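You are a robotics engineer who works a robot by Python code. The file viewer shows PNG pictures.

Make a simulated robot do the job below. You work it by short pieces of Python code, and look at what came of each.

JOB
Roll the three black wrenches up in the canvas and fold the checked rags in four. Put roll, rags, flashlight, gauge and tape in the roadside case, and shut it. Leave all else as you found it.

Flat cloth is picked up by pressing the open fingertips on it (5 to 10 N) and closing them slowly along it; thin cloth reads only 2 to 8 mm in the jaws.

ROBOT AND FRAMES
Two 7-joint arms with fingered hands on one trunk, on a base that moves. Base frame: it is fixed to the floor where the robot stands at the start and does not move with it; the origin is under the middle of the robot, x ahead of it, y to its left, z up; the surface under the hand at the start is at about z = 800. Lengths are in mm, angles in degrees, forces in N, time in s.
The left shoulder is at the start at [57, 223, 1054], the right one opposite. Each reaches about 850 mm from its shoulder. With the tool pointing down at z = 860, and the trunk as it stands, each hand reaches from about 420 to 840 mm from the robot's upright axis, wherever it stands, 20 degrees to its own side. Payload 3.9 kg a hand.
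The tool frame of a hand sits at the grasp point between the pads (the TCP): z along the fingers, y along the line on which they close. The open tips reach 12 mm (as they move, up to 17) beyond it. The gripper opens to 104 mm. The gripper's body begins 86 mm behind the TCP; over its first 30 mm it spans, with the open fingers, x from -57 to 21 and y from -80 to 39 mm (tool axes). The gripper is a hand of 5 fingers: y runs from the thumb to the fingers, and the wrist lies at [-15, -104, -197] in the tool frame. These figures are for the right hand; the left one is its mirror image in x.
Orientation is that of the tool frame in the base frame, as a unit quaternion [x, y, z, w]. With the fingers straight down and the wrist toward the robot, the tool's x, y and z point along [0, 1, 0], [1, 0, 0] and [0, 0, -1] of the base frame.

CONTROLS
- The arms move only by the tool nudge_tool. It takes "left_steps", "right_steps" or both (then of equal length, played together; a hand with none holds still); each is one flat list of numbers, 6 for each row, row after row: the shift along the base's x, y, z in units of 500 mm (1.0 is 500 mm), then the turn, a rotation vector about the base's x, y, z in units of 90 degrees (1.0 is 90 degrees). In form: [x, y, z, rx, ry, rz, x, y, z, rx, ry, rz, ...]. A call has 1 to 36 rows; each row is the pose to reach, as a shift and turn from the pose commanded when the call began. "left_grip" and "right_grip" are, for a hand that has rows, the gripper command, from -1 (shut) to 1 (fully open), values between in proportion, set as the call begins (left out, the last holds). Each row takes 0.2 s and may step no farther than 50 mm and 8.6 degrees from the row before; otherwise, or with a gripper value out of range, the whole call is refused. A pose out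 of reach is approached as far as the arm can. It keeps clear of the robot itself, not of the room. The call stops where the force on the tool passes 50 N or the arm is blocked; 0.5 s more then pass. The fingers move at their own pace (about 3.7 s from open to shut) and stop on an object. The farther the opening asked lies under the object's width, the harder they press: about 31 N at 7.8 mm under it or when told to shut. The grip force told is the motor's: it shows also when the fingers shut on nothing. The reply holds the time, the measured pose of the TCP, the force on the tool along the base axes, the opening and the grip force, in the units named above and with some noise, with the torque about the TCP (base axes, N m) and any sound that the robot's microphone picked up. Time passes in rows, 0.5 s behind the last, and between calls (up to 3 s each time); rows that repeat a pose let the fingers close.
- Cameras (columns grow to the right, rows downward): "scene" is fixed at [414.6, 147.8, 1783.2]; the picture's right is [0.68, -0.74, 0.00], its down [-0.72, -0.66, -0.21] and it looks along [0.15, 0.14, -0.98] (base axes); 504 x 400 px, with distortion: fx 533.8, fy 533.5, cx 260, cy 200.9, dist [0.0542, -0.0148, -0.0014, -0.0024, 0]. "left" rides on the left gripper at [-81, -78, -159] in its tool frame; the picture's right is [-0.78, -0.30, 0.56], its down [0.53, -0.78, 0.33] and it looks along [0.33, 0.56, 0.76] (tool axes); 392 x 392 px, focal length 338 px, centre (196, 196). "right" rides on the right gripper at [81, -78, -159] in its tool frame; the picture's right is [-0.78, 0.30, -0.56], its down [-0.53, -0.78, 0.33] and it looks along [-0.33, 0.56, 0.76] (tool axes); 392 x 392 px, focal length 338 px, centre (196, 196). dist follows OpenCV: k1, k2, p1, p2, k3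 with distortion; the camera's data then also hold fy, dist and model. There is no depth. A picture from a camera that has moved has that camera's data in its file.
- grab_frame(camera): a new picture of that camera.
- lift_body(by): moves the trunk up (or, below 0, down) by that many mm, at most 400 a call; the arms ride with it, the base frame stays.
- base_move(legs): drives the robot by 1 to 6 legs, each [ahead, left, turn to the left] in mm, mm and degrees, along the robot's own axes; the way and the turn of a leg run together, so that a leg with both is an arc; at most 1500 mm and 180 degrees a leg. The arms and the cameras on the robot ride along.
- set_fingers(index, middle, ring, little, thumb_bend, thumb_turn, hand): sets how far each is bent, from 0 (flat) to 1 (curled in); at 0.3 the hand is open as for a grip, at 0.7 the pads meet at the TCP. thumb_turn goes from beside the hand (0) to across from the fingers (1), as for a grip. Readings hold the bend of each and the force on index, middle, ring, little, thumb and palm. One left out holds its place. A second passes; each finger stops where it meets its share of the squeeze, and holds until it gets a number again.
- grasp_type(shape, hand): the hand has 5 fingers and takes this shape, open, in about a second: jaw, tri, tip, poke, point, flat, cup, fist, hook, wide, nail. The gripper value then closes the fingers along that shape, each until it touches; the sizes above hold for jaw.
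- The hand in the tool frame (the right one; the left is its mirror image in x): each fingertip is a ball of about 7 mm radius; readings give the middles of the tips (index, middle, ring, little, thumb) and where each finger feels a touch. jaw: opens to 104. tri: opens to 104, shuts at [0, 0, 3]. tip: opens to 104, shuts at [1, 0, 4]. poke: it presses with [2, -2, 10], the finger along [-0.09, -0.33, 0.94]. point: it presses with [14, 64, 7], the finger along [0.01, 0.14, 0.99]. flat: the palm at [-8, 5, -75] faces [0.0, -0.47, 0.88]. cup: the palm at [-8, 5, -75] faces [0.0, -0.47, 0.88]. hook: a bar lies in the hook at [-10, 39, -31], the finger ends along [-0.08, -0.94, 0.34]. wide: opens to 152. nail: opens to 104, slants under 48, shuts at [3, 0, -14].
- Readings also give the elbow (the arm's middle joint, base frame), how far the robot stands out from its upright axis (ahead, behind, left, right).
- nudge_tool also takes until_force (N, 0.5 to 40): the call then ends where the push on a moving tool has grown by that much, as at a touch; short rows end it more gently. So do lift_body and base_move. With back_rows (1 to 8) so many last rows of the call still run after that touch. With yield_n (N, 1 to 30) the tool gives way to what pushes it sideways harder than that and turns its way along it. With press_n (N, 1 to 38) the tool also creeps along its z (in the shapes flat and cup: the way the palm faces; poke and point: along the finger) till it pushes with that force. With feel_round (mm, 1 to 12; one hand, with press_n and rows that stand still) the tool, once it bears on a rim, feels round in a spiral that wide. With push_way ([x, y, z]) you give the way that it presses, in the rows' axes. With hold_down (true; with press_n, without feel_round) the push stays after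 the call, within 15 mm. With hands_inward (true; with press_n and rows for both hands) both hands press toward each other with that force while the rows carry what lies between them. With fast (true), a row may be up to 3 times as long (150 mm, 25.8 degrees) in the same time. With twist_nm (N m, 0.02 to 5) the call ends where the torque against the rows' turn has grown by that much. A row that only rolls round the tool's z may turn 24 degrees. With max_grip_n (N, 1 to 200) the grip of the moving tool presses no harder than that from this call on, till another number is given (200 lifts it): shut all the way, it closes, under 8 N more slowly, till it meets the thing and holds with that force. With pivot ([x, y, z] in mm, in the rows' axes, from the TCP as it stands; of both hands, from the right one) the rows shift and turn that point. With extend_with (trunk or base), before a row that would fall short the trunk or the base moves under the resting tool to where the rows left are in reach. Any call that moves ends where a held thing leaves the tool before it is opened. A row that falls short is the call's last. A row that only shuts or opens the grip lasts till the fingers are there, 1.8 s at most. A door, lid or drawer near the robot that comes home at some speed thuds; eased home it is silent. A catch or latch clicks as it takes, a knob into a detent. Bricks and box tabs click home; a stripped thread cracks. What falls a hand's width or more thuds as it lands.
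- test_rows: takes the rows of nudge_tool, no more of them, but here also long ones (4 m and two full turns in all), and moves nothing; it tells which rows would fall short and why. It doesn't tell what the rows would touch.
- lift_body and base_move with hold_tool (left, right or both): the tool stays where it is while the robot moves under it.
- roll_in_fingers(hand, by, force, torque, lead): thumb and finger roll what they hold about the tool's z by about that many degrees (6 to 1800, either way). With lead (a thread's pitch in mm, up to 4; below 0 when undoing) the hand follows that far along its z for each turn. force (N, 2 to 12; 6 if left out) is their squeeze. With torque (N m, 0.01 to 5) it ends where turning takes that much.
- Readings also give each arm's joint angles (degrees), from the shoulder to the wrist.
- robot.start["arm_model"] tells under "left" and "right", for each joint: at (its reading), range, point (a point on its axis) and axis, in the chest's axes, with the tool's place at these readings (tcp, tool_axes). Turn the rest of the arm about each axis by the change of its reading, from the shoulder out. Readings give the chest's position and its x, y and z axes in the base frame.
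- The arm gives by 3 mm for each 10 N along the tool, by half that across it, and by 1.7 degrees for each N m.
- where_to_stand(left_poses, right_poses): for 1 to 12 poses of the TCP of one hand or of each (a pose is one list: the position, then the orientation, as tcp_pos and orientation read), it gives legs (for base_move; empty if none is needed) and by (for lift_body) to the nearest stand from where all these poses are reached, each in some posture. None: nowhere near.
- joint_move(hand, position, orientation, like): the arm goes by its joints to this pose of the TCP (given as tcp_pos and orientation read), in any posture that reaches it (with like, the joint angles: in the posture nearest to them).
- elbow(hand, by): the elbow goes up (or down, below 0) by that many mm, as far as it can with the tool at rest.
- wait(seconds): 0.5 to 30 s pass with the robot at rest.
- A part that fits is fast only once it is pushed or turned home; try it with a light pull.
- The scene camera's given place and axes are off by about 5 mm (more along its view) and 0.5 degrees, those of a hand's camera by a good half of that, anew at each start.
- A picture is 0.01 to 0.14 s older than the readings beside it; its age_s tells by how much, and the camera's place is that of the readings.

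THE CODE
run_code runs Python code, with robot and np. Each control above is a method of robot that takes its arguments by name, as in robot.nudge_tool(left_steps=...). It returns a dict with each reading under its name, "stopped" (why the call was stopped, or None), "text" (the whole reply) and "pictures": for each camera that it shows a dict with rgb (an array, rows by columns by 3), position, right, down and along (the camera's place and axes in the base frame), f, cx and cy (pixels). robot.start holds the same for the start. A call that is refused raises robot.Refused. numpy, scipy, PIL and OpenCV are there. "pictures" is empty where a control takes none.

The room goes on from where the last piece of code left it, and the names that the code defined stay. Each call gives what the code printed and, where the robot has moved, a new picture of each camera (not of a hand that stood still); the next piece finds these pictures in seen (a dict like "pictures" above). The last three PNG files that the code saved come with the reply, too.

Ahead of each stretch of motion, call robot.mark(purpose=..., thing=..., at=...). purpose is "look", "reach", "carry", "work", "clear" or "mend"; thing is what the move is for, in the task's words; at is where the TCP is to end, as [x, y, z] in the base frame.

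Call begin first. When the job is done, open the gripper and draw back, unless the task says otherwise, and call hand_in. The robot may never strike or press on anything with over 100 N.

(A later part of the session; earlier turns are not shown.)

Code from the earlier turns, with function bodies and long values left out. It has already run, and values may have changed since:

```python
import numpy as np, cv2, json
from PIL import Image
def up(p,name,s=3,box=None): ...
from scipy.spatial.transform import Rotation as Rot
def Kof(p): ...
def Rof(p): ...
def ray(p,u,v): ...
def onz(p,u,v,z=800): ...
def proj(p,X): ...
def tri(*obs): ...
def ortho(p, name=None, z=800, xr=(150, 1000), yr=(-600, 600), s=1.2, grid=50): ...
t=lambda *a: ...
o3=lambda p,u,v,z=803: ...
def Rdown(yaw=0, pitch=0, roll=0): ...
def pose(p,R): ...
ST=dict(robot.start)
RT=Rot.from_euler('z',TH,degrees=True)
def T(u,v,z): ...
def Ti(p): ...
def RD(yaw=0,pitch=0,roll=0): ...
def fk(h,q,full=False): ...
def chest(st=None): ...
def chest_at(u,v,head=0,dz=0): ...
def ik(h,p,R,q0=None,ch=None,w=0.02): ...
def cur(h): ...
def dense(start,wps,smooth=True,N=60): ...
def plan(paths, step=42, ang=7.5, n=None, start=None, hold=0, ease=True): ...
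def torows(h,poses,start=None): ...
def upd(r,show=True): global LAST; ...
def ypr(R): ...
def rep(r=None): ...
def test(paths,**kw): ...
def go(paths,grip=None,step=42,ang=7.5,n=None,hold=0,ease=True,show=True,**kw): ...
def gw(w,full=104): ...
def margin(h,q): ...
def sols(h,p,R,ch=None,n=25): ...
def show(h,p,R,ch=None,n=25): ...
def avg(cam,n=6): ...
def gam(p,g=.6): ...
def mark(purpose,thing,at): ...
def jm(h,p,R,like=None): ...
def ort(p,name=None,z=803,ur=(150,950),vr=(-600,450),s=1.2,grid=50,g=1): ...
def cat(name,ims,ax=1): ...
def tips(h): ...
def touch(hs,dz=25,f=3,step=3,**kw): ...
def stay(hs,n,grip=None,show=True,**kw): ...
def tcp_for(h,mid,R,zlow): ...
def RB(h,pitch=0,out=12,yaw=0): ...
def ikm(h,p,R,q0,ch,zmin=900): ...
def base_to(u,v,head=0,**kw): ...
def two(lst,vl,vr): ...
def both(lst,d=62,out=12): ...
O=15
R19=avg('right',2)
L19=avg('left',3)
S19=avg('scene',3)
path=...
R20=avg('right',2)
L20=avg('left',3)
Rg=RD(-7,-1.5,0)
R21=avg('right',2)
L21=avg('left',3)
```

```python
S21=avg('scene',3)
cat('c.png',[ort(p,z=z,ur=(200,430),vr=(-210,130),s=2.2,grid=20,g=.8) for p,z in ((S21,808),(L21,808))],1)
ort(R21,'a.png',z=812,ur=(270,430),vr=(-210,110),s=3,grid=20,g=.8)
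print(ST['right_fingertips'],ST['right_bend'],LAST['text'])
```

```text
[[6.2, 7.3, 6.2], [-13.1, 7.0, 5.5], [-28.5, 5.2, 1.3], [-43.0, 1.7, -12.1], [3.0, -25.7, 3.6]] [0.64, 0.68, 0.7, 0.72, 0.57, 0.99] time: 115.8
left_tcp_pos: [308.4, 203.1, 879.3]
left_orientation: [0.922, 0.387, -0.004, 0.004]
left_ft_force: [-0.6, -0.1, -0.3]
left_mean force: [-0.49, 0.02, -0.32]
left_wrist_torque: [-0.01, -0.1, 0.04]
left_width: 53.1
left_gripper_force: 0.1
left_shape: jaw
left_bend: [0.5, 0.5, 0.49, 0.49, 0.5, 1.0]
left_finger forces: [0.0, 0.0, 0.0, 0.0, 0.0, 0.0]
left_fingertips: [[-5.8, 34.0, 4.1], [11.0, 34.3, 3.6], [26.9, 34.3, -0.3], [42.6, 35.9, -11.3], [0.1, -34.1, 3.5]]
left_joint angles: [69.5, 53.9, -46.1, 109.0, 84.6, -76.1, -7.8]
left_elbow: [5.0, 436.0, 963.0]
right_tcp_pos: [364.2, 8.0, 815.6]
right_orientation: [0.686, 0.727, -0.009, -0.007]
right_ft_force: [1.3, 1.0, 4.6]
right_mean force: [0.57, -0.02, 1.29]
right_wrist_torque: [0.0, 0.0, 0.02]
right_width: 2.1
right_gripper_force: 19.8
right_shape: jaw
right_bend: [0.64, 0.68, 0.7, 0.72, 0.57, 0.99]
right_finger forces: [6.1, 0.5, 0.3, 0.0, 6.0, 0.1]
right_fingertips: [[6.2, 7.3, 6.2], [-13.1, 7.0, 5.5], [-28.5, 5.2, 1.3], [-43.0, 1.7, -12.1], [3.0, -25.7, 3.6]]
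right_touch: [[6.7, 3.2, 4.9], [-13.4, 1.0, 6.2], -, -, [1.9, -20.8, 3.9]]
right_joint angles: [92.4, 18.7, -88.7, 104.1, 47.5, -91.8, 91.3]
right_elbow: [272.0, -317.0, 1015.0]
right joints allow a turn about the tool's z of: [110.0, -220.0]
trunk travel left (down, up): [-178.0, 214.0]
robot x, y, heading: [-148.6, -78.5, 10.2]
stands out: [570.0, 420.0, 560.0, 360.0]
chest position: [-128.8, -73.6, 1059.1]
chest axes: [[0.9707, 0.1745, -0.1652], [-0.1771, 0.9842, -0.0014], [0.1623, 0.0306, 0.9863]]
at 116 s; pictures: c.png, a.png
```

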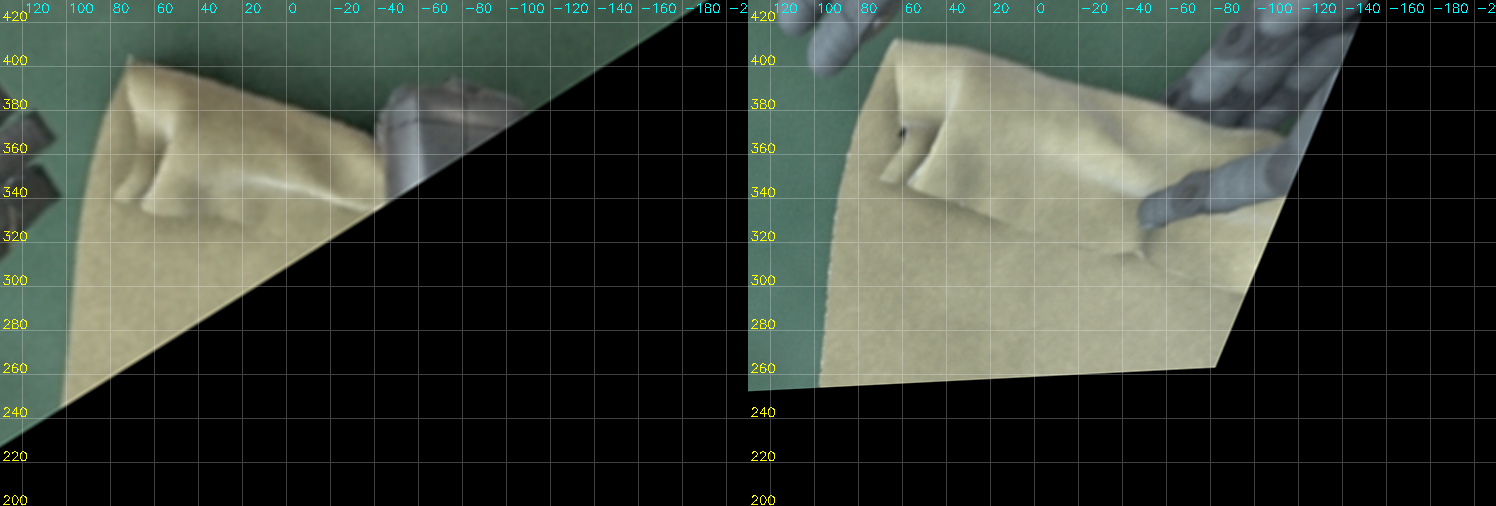

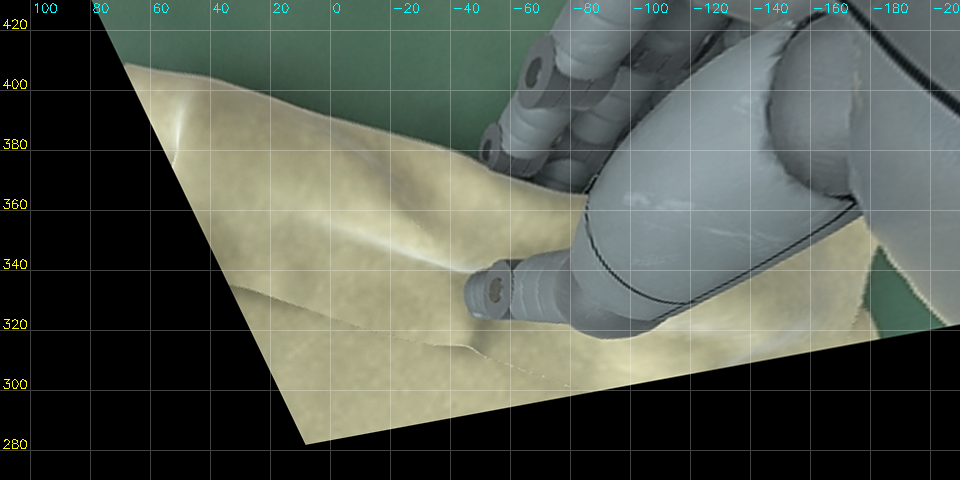

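```python
mark('work','canvas: roll up the wrenches',T(365,-55,836))
def about(h,ptool,lst):
    # lst of (u,v,z,R): place of a tool-fixed point
    return [(T(u,v,z)-R.apply(ptool),R) for u,v,z,R in lst]
th=np.array(ST['right_fingertips'][4])
path={'right':about('right',th,[(338,-51,815,RD(-3,15,0)),(346,-51,816,RD(3,35,0)),(350,-51,815,RD(4,52,0))])}
print([Ti(p) for p,R in path['right']])
r=test(path,ang=5)
def wrist_low(h):
    c,A=chest();P_,B,pts=fk(h,ST[h+'_joint angles'],True)
    q=list(ST[h+'_joint angles']);q2=q.copy();q2[5]+=1
    ax=Rot.from_matrix(fk(h,q2)[1]@B.T).as_rotvec();ax=A@ax/np.linalg.norm(ax)
    w=c+A@pts[5];return Ti(w).round(0),round(w[2]-42*np.sqrt(1-ax[2]**2)-48*abs(ax[2]))
if 'every row' in r['text']:
    r=go(path,ang=5);print(tips('right'),wrist_low('right'),[l for l in r['text'].split('\n') if 'touch' in l])
    R22=avg('right',2);L22=avg('left',3)
    up(R22,'a.png',2.5);up(L22,'b.png',4,(150,0,392,240));up(avg('scene',3),'c.png',5,(190,270,400,400))
```

```text
[array([361.7, -55.2, 825.1]), array([365.1, -53. , 833.7]), array([363.2, -53.1, 837.5])]
12 rows: every row is in reach
right fingertips at the last pose, as now bent (base frame): [[374.0, 20.0, 838.0], [378.0, 0.0, 836.0], [377.0, -14.0, 838.0], [369.0, -32.0, 844.0], [353.0, 11.0, 811.0]]
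t 119.1 stopped: None
  L uvz [340.  144.5 879.7] ypr [-54.8   0.2  -0.6] F [-0.2, -0.1, -0.2] w 53.1 g 0.1 ff [0.0, 0.0, 0.0, 0.0, 0.1, 0.0]
  R uvz [362.4 -54.1 836. ] ypr [ 4.2 51.7 -0.1] F [0.1, -0.6, -3.2] w 0.0 g 20.1 ff [8.4, 3.0, 0.4, 0.0, 4.5, 0.0]
   ["right joints allow a turn about the tool's z of: [90.0, -120.0]"]
[[370.1 -47.2 838.4]
 [371.  -68.1 835.9]
 [367.1 -81.6 838.9]
 [357.1 -97.5 844.9]
 [349.  -52.2 812.2]] (array([144., -86., 877.]), 817) ['right_touch: [[5.5, 3.0, 4.9], [-13.1, -0.1, 4.0], [-27.6, -2.4, -0.6], -, [2.4, -20.5, 3.6]]']
at 119 s; pictures: scene, right, a.png, b.png, c.png
```

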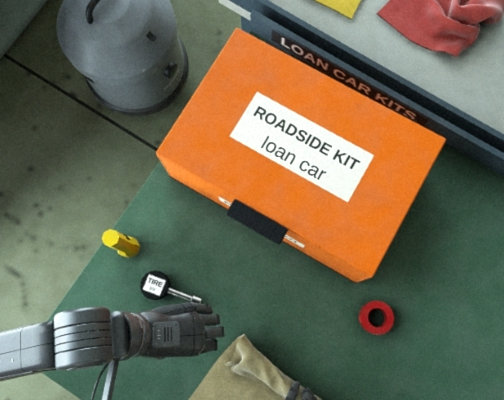

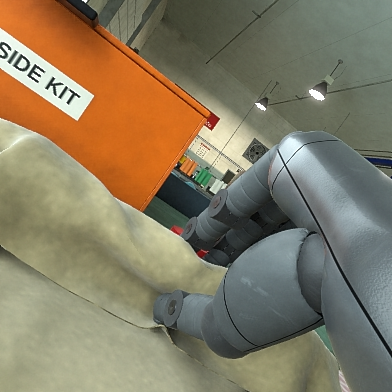

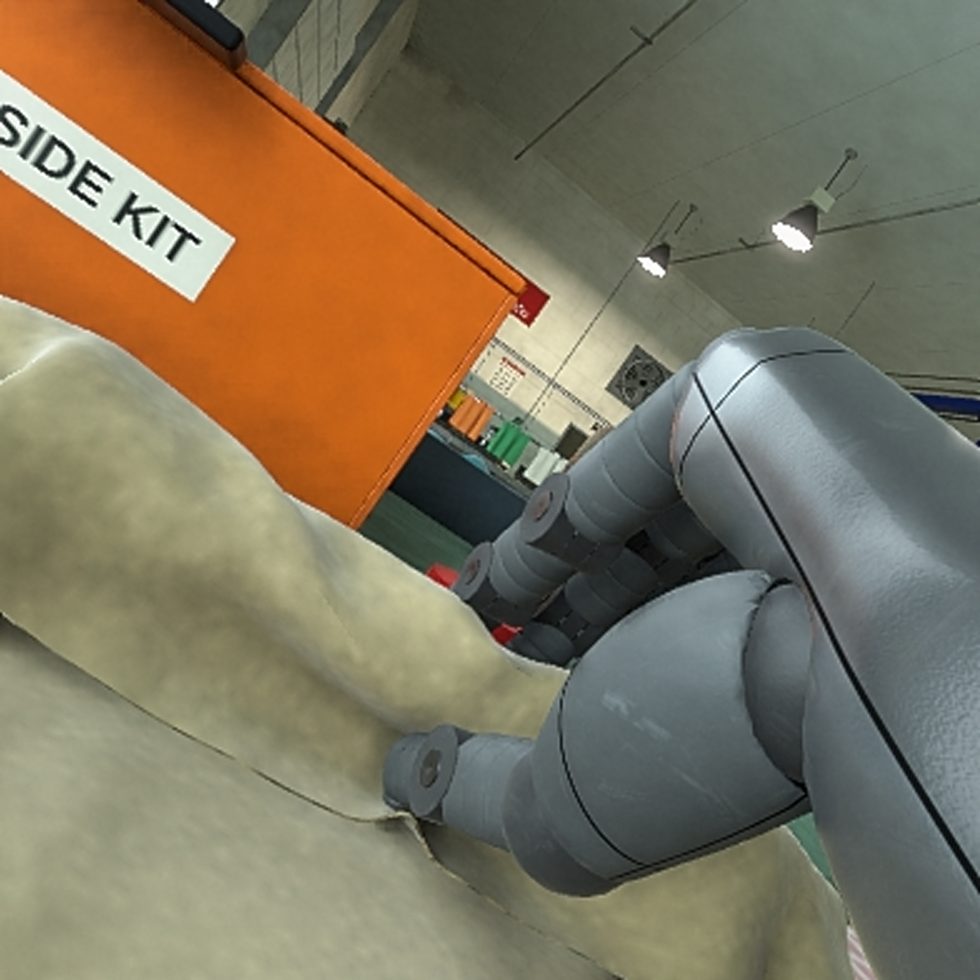

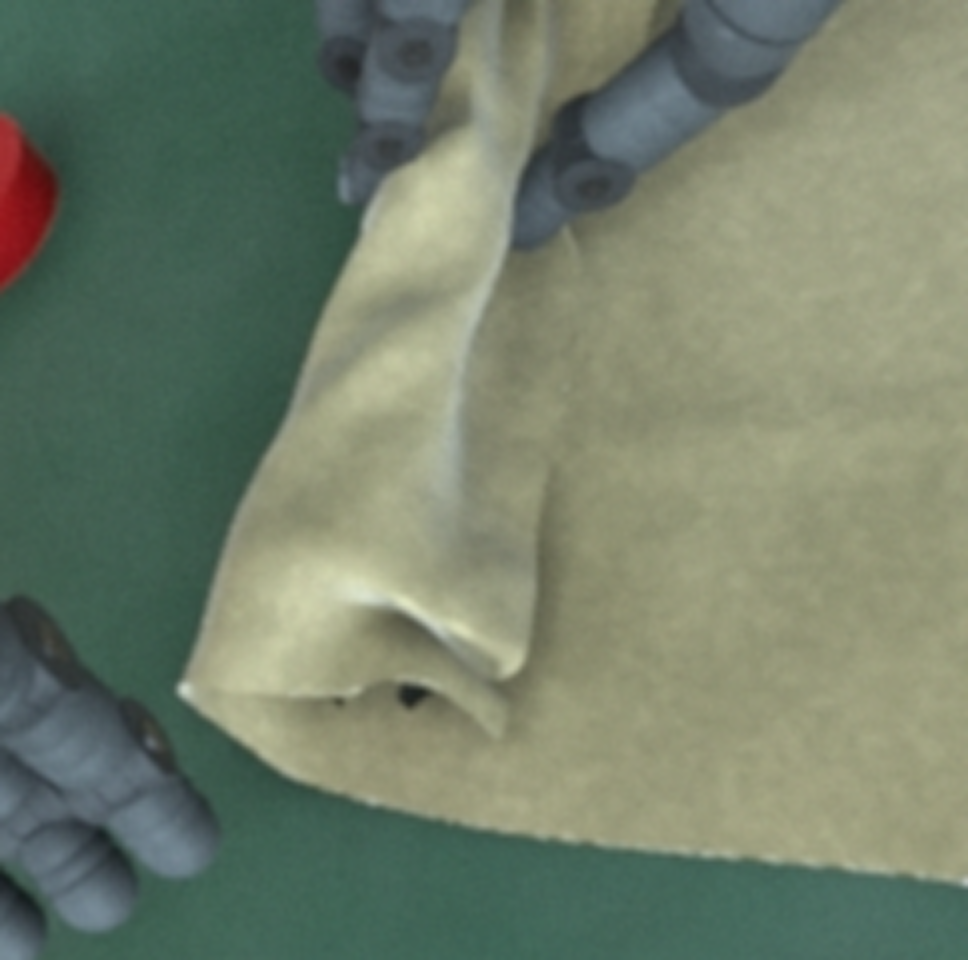

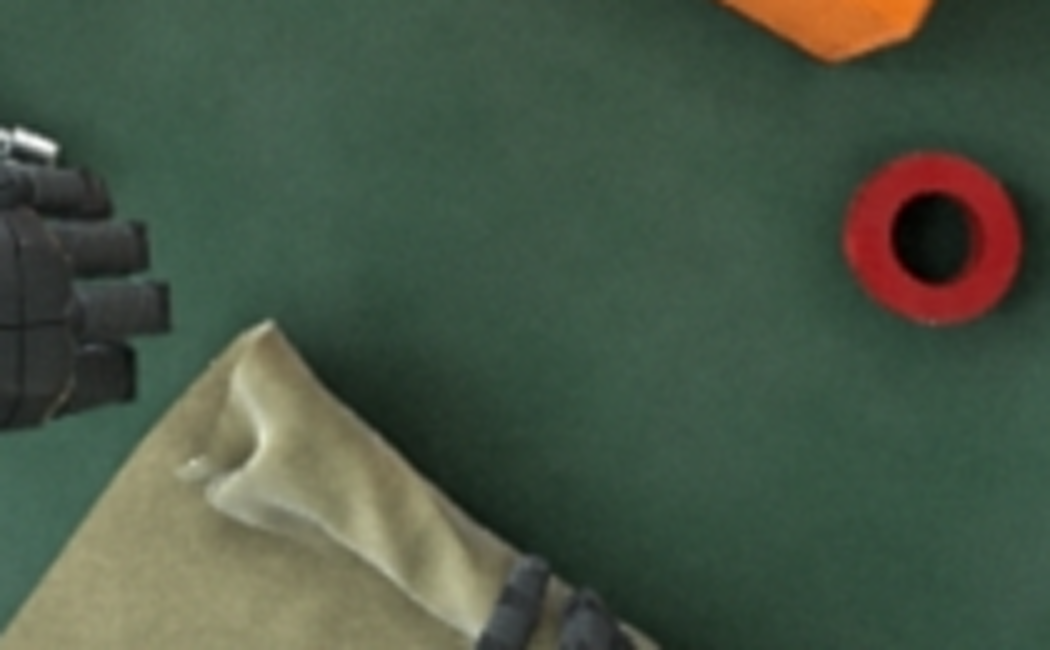

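```python
S22=avg('scene',3)
cat('c.png',[np.concatenate([ort(p,z=z,ur=(290,420),vr=(-110,110),s=3,grid=20,g=.8) for p in (S22,L22)],1) for z in (818,830,842)],0)
print(Ti(L22['position']),Ti(S22['position']),Ti(R22['position']))
def orv(p,name=None,u=360,zr=(790,880),vr=(-210,110),s=3,grid=20,g=.8):
    H=int((zr[1]-zr[0])*s);W=int((vr[1]-vr[0])*s)
    zs=zr[1]-(np.arange(H)+.5)/s; vs=vr[1]-(np.arange(W)+.5)/s
    ZZ,VV=np.meshgrid(zs,vs,indexing='ij')
    uv=proj(p,RT.apply(np.stack([np.full(ZZ.size,u),VV.ravel(),ZZ.ravel()],1))).astype(np.float32)
    im=cv2.remap(gam(p,g)['rgb'],uv[:,0].reshape(H,W),uv[:,1].reshape(H,W),cv2.INTER_CUBIC);ov=im.copy()
    Z=range(int(np.ceil(zr[0]/grid))*grid,zr[1],grid);V=range(int(np.ceil(vr[0]/grid))*grid,vr[1],grid)
    for x in Z: r=int((zr[1]-x)*s);cv2.line(ov,(0,r),(W,r),(255,255,255),1)
    for y in V: c=int((vr[1]-y)*s);cv2.line(ov,(c,0),(c,H),(255,255,255),1)
    im=cv2.addWeighted(im,.75,ov,.25,0)
    for x in Z: r=int((zr[1]-x)*s);cv2.putText(im,str(x),(2,r-2),0,.42,(255,255,0),1)
    for y in V: c=int((vr[1]-y)*s);cv2.putText(im,str(y),(c+2,12),0,.42,(0,255,255),1)
    if name: Image.fromarray(im).save(name)
    return im
orv(R22,'a.png',u=360,s=3.5);
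```

```text
[ 228.4  162.9 1039.3] [ 434.3   71.3 1783.2] [183.9  13.7 872.4]
at 119 s; pictures: c.png, a.png
```

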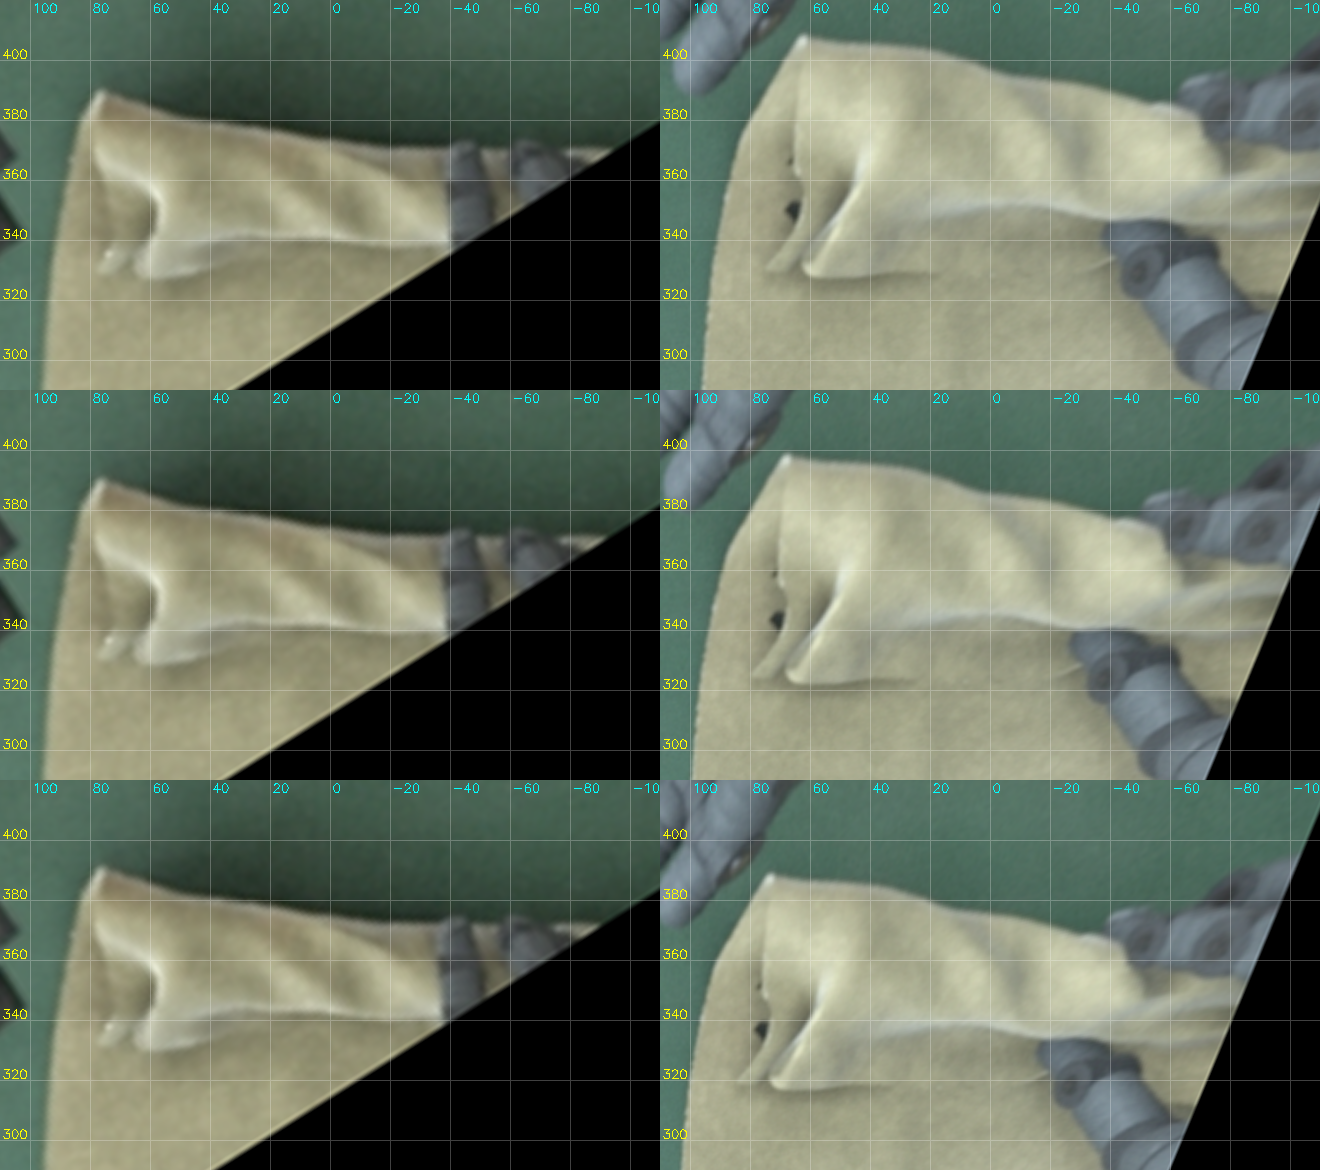

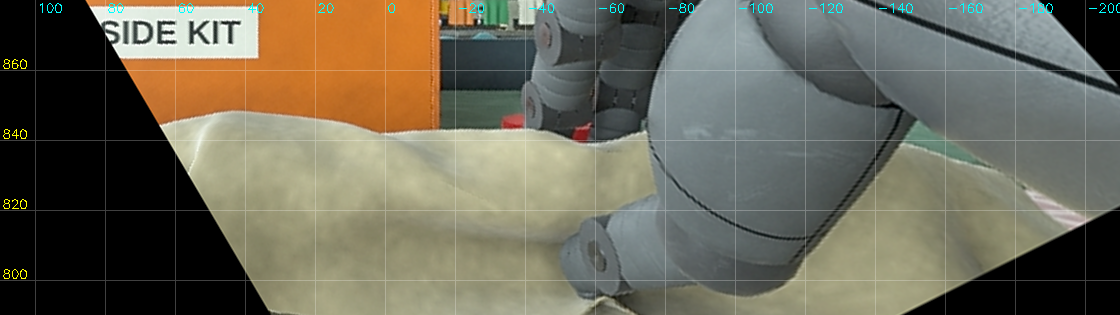

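```python
O=16
mark('reach','canvas roll',T(364,12,835))
p,R=cur('right')
path={'left':[(T(385,45,900),RB('left',-22,O,-12)),(T(390,13,873),RB('left',-36,O,-3)),(T(365,12,836),RB('left',-36,O,-3))],
      'right':[(p+[0,0,5],R),(p+[0,0,6],R),(p+[0,0,6],R)]}
r=test(path,step=25)
if 'every row' in r['text']:
    r=go(path,grip={'left':gw(50)},step=22);print(tips('left'),r['left_joint angles'])
    up(avg('right',2),'a.png',2.5);up(avg('left',2),'b.png',2.5)
```

```text
13 rows: every row is in reach
left fingertips at the last pose, as now bent (base frame): [[384.0, 74.0, 814.0], [379.0, 90.0, 810.0], [377.0, 106.0, 809.0], [380.0, 125.0, 815.0], [327.0, 73.0, 854.0]]
right fingertips at the last pose, as now bent (base frame): [[373.0, 20.0, 844.0], [377.0, 0.0, 841.0], [376.0, -15.0, 844.0], [369.0, -32.0, 850.0], [353.0, 11.0, 817.0]]
t 122.9 stopped: None
  L uvz [365.1  11.3 835.7] ypr [  6.5 -37.3 -12.8] F [0.1, 0.4, -0.6] w 50.8 g 0.0 ff [0.0, 0.0, 0.0, 0.0, 0.0, 0.0]
  R uvz [362.6 -53.2 841.2] ypr [ 4.1 51.8 -0.1] F [0.4, -0.4, -3.0] w 0.0 g 20.3 ff [8.5, 3.1, 0.4, 0.0, 4.5, 0.0]
   ["left joints allow a turn about the tool's z of: [110.0, -80.0]", "right joints allow a turn about the tool's z of: [90.0, -120.0]"]
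[[389.6   2.8 815.2]
 [387.5  19.9 810.8]
 [387.9  35.7 809.4]
 [395.5  53.5 815.1]
 [337.6  12.1 853. ]] [79.5, 23.5, -59.0, 82.0, 74.9, -98.0, 57.9]
at 123 s; pictures: scene, right, left, a.png, b.png
```

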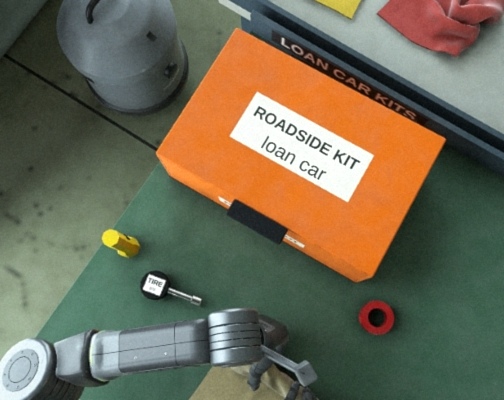

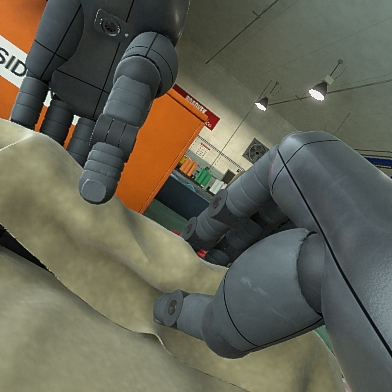

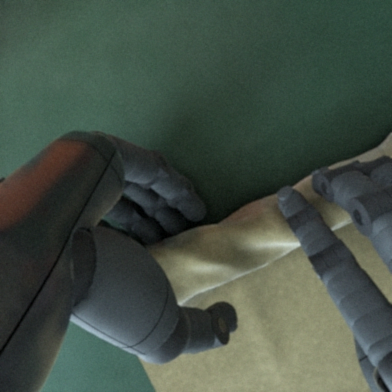

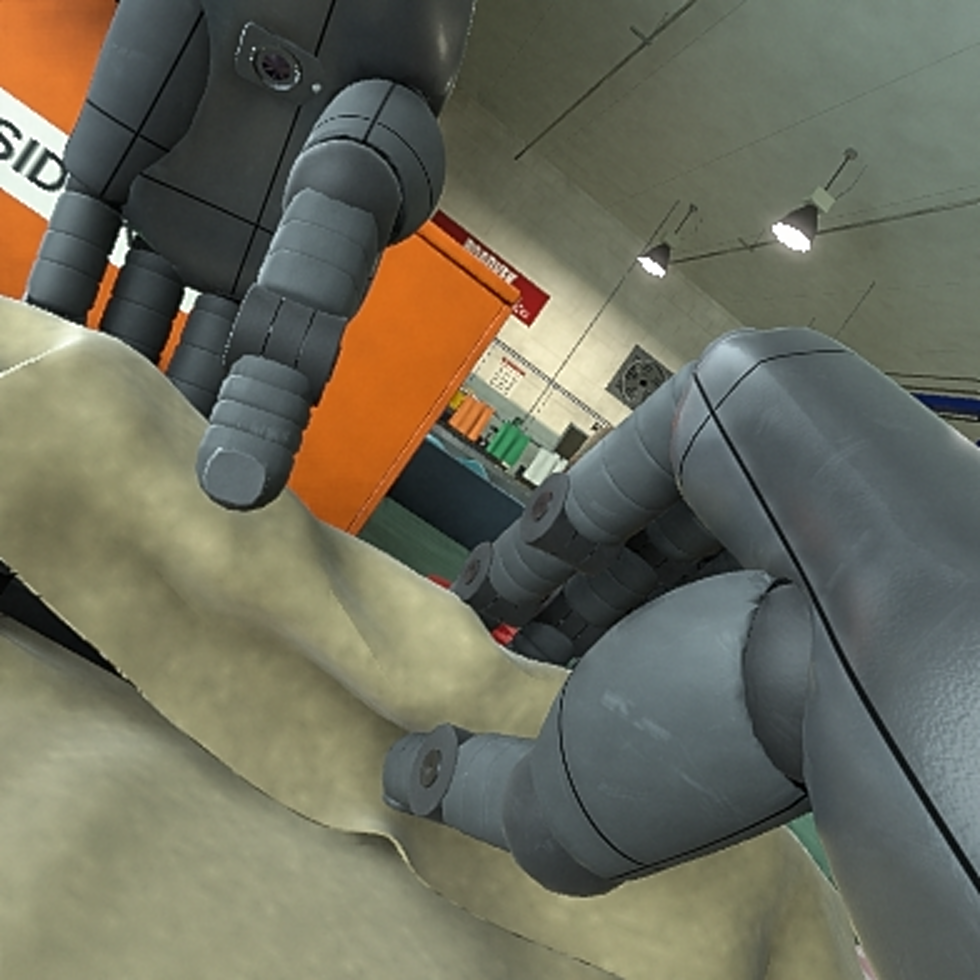

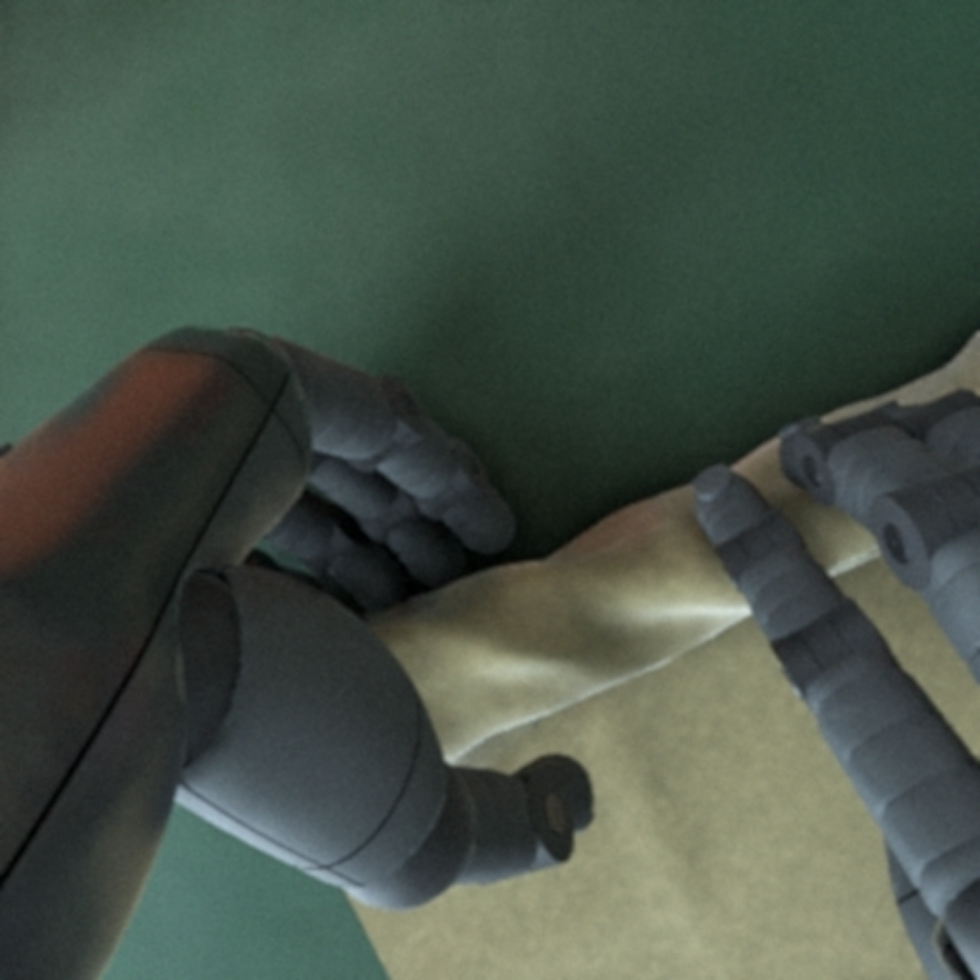

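```python
R23=avg('right',3);L23=avg('left',3)
up(gam(R23,.5),'a.png',7,(0,190,130,320))
for z in (802,806,810,815):
    print(z,[Ti(onz(R23,u/2.5,v/2.5,z)).round(0)[:2] for u,v in ((0,615),(125,678),(15,575))])
orv(R23,'b.png',u=350,zr=(780,870),s=3.5,g=.6);
```

```text
802 [array([348.,  32.]), array([350.,   7.]), array([367.,  36.])]
806 [array([339.,  31.]), array([341.,   8.]), array([357.,  35.])]
810 [array([331.,  30.]), array([332.,   8.]), array([348.,  34.])]
815 [array([320.,  29.]), array([321.,   9.]), array([336.,  33.])]
at 123 s; pictures: a.png, b.png
```

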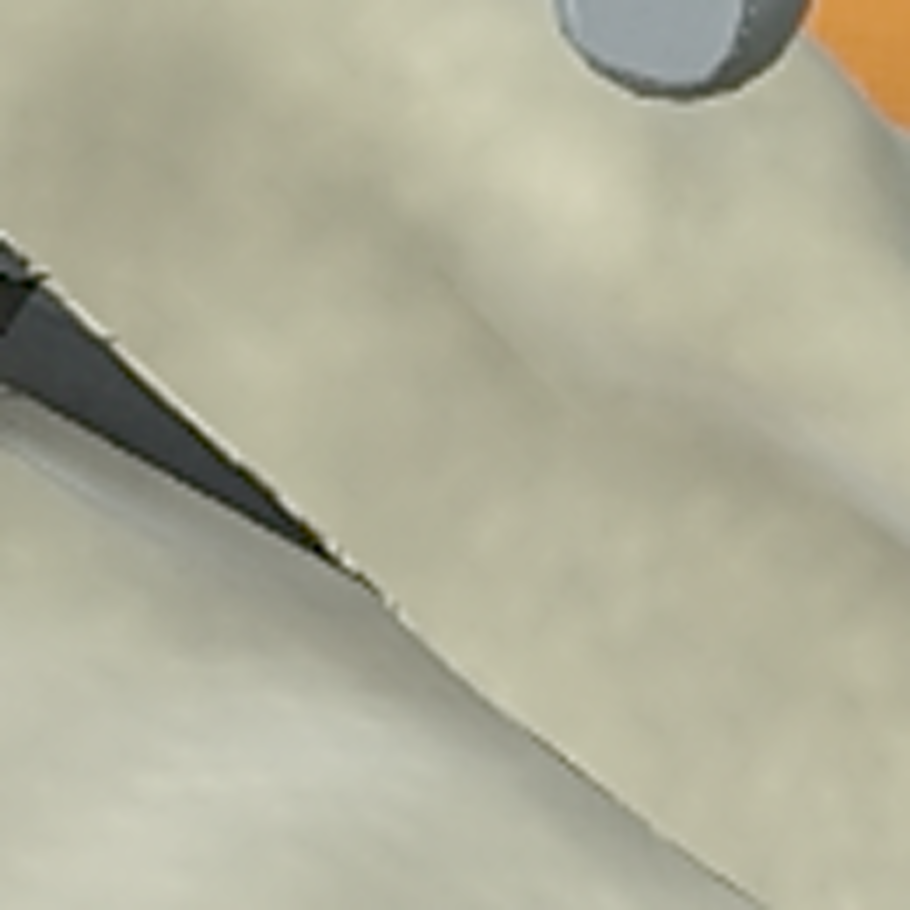

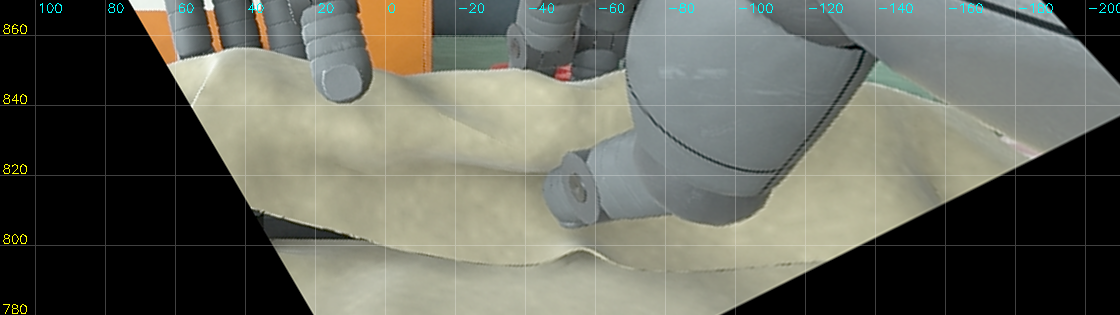

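```python
def tch(r): print([l for l in r['text'].split('\n') if '_touch' in l])
r=stay('left',5,-1,max_grip_n=20);print(tips('left'));tch(r)
up(avg('right',2),'a.png',2.5);up(avg('left',2),'b.png',2.5)
```

```text
t 126.8 stopped: None
  L uvz [364.8  11.7 835.4] ypr [  6.5 -37.5 -12.9] F [-0.8, 1.4, -0.7] w 0.0 g 19.5 ff [3.1, 0.0, 0.1, 0.0, 1.6, 0.0]
  R uvz [362.8 -54.4 841.6] ypr [ 4.  51.8  0. ] F [1.5, -1.4, -2.0] w 0.0 g 19.7 ff [11.2, 5.5, 0.4, 0.0, 3.6, 0.0]
   ["left joints allow a turn about the tool's z of: [110.0, -80.0]"]
[[366.1   3.1 830.5]
 [360.9  23.4 828.5]
 [361.9  38.2 827.5]
 [369.4  57.4 833.5]
 [347.4   9.1 843.9]]
['left_touch: [[-7.7, -0.2, 1.6], -, -, -, [-2.4, -11.9, 3.5]]', 'right_touch: [[7.7, 3.8, 4.8], [-10.9, -1.1, 4.4], -, -, [1.7, -22.1, 3.9]]']
at 127 s; pictures: scene, left, a.png, b.png
```

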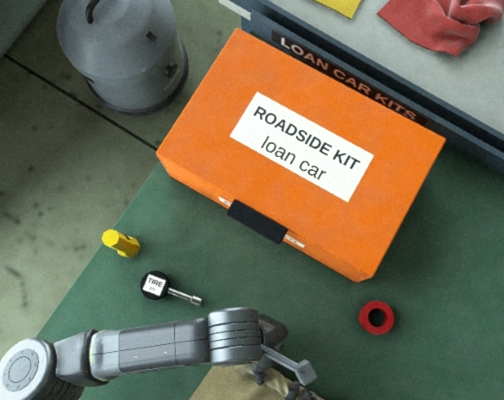

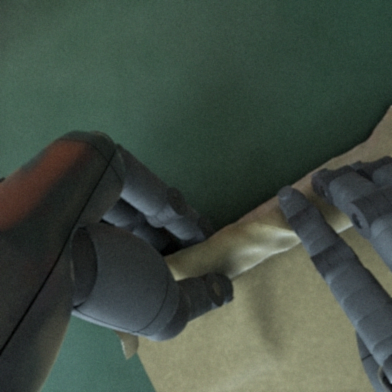

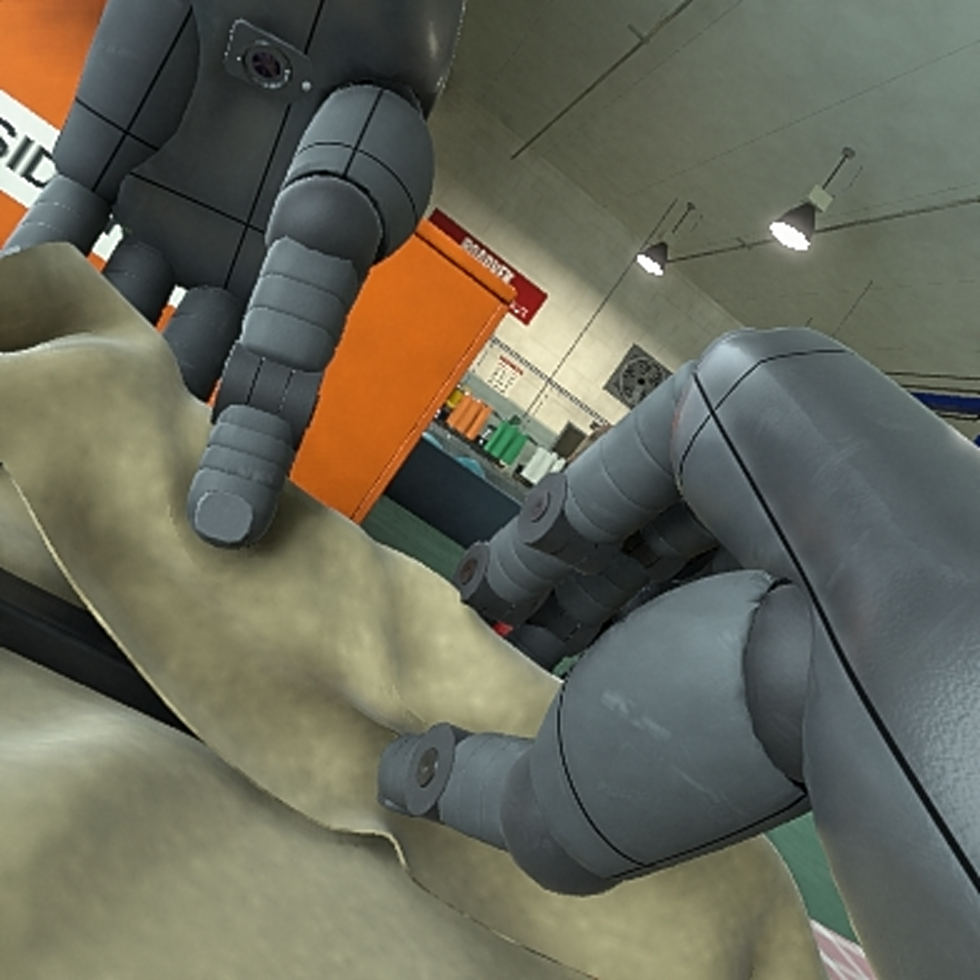

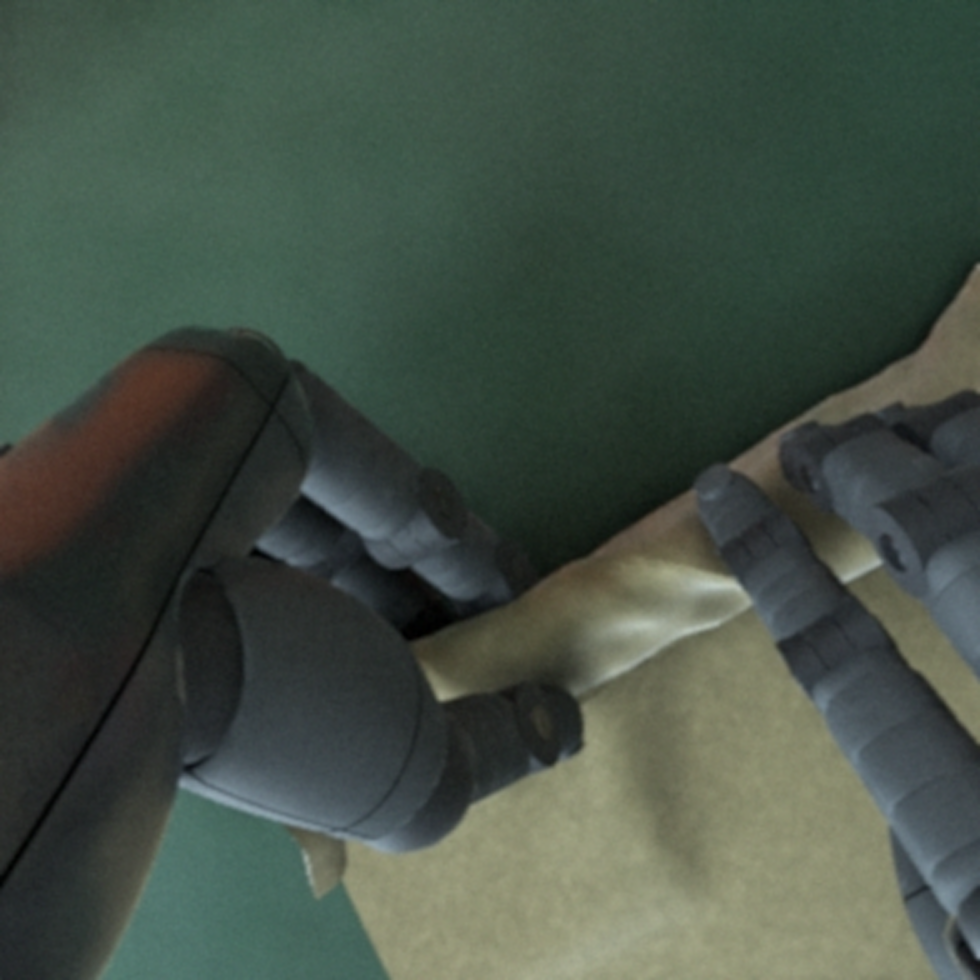

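```python
mark('clear','canvas roll',T(345,-125,900))
r=stay('left',1,-1,max_grip_n=200,show=False)
r=stay('right',3,gw(42),show=False)
p,R=cur('right');zt=R.apply([0,0,1])
path={'right':[(p-zt*38,R),(T(335,-105,890),RB('right',30,10)),(T(345,-128,898),RB('right',8,O))]}
r=go(path,step=22);print(tips('left'));tch(r)
up(avg('right',2),'a.png',2.5);up(avg('left',2),'b.png',2.5)
```

```text
t 131.6 stopped: None
  L uvz [364.7  10.8 835.7] ypr [  6.2 -37.2 -13. ] F [-0.8, 0.9, -0.8] w 0.0 g 31.0 ff [3.4, 1.9, 0.0, 0.1, 4.8, 0.0]
  R uvz [ 344.8 -128.7  897.8] ypr [ 2.2  8.6 15.7] F [0.1, -0.4, -0.2] w 42.4 g 0.1 ff [0.0, 0.0, 0.0, 0.0, 0.0, 0.1]
   ["right joints allow a turn about the tool's z of: [100.0, -50.0]"]
[[366.    4.2 831.8]
 [360.3  21.6 828.6]
 [362.   37.3 827.7]
 [368.5  57.7 834.1]
 [351.2   6.3 844.1]]
['left_touch: [[-7.6, -0.2, -1.1], [10.8, -5.4, 4.6], -, -, [-3.3, -9.9, 3.4]]']
at 132 s; pictures: scene, right, a.png, b.png
```

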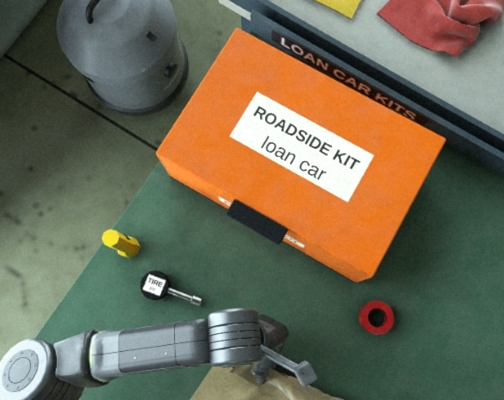

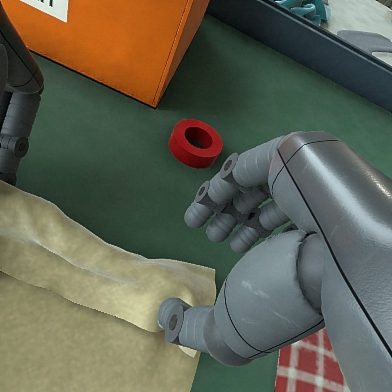

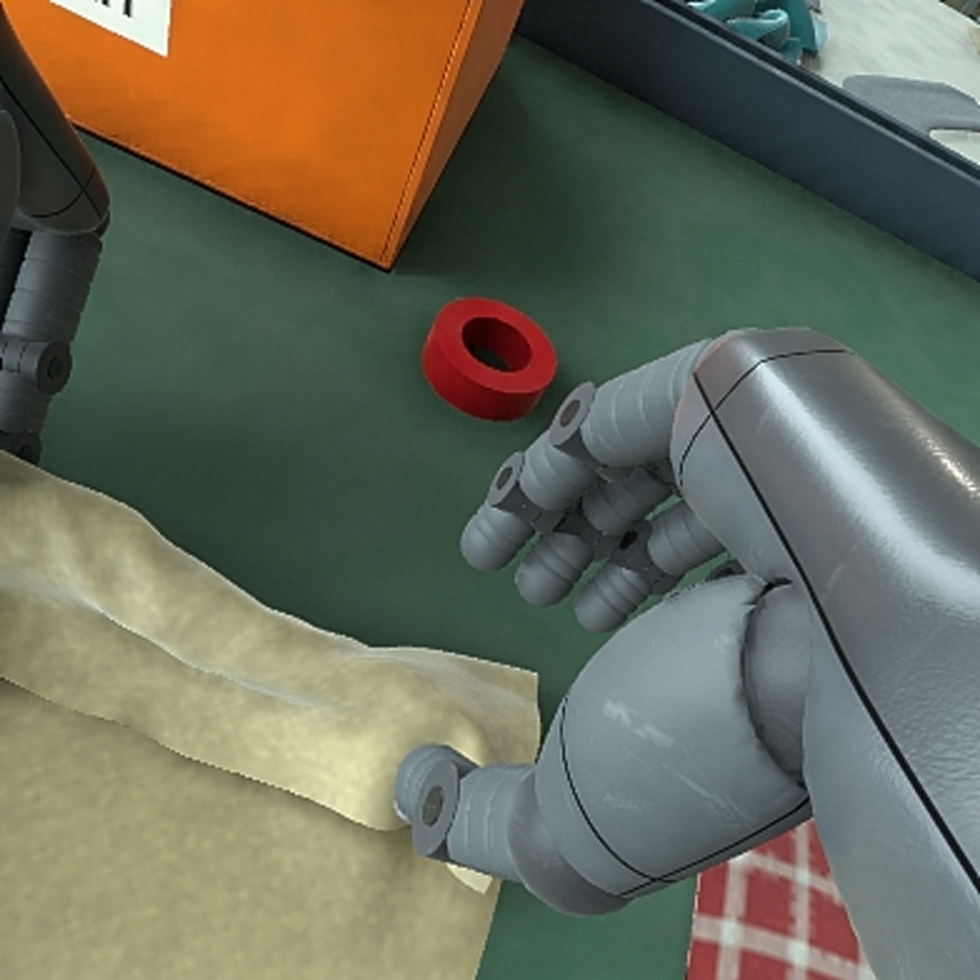

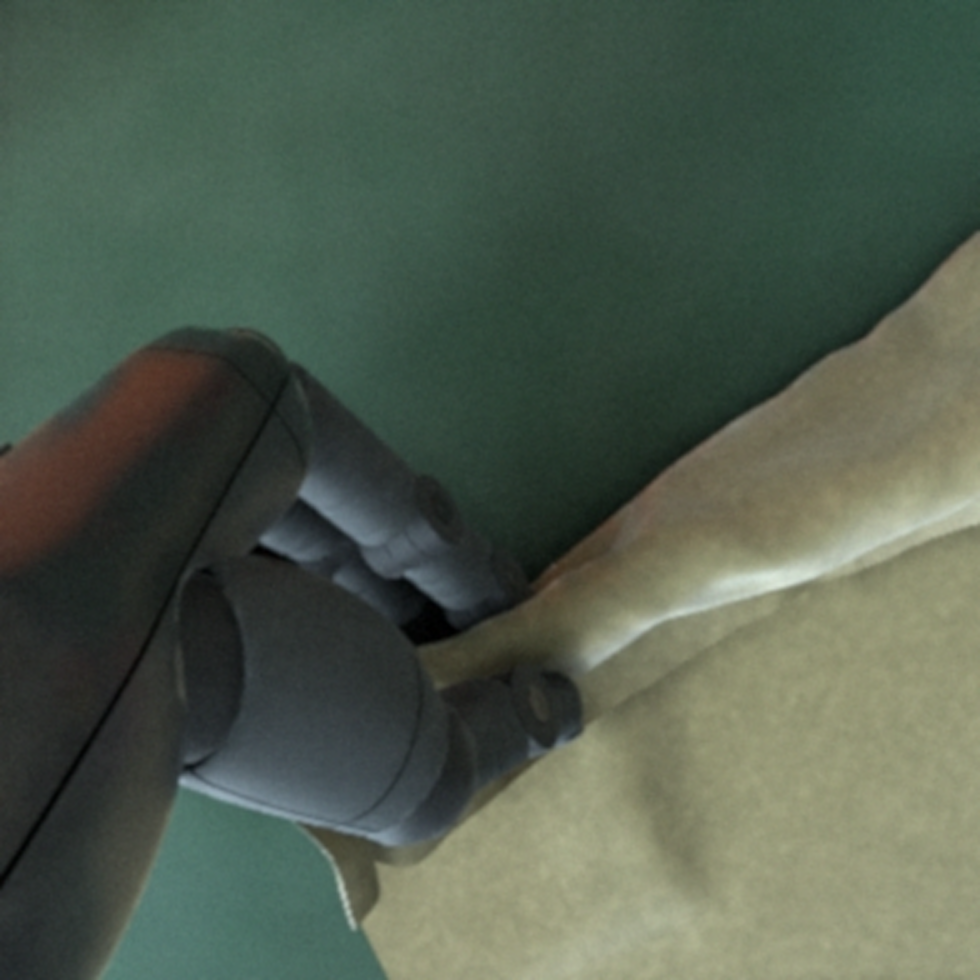

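```python
R24=avg('right',3);L24=avg('left',3)
cat('c.png',[np.concatenate([ort(p,z=z,ur=(290,410),vr=(-200,20),s=3,grid=20,g=.8) for p in (R24,L24)],1) for z in (804,815,828)],0)
print(Ti(R24['position']),Ti(L24['position']))
```

```text
[ 243.1  -94.8 1059.9] [ 402.   -25.4 1023.6]
at 132 s; pictures: c.png
```

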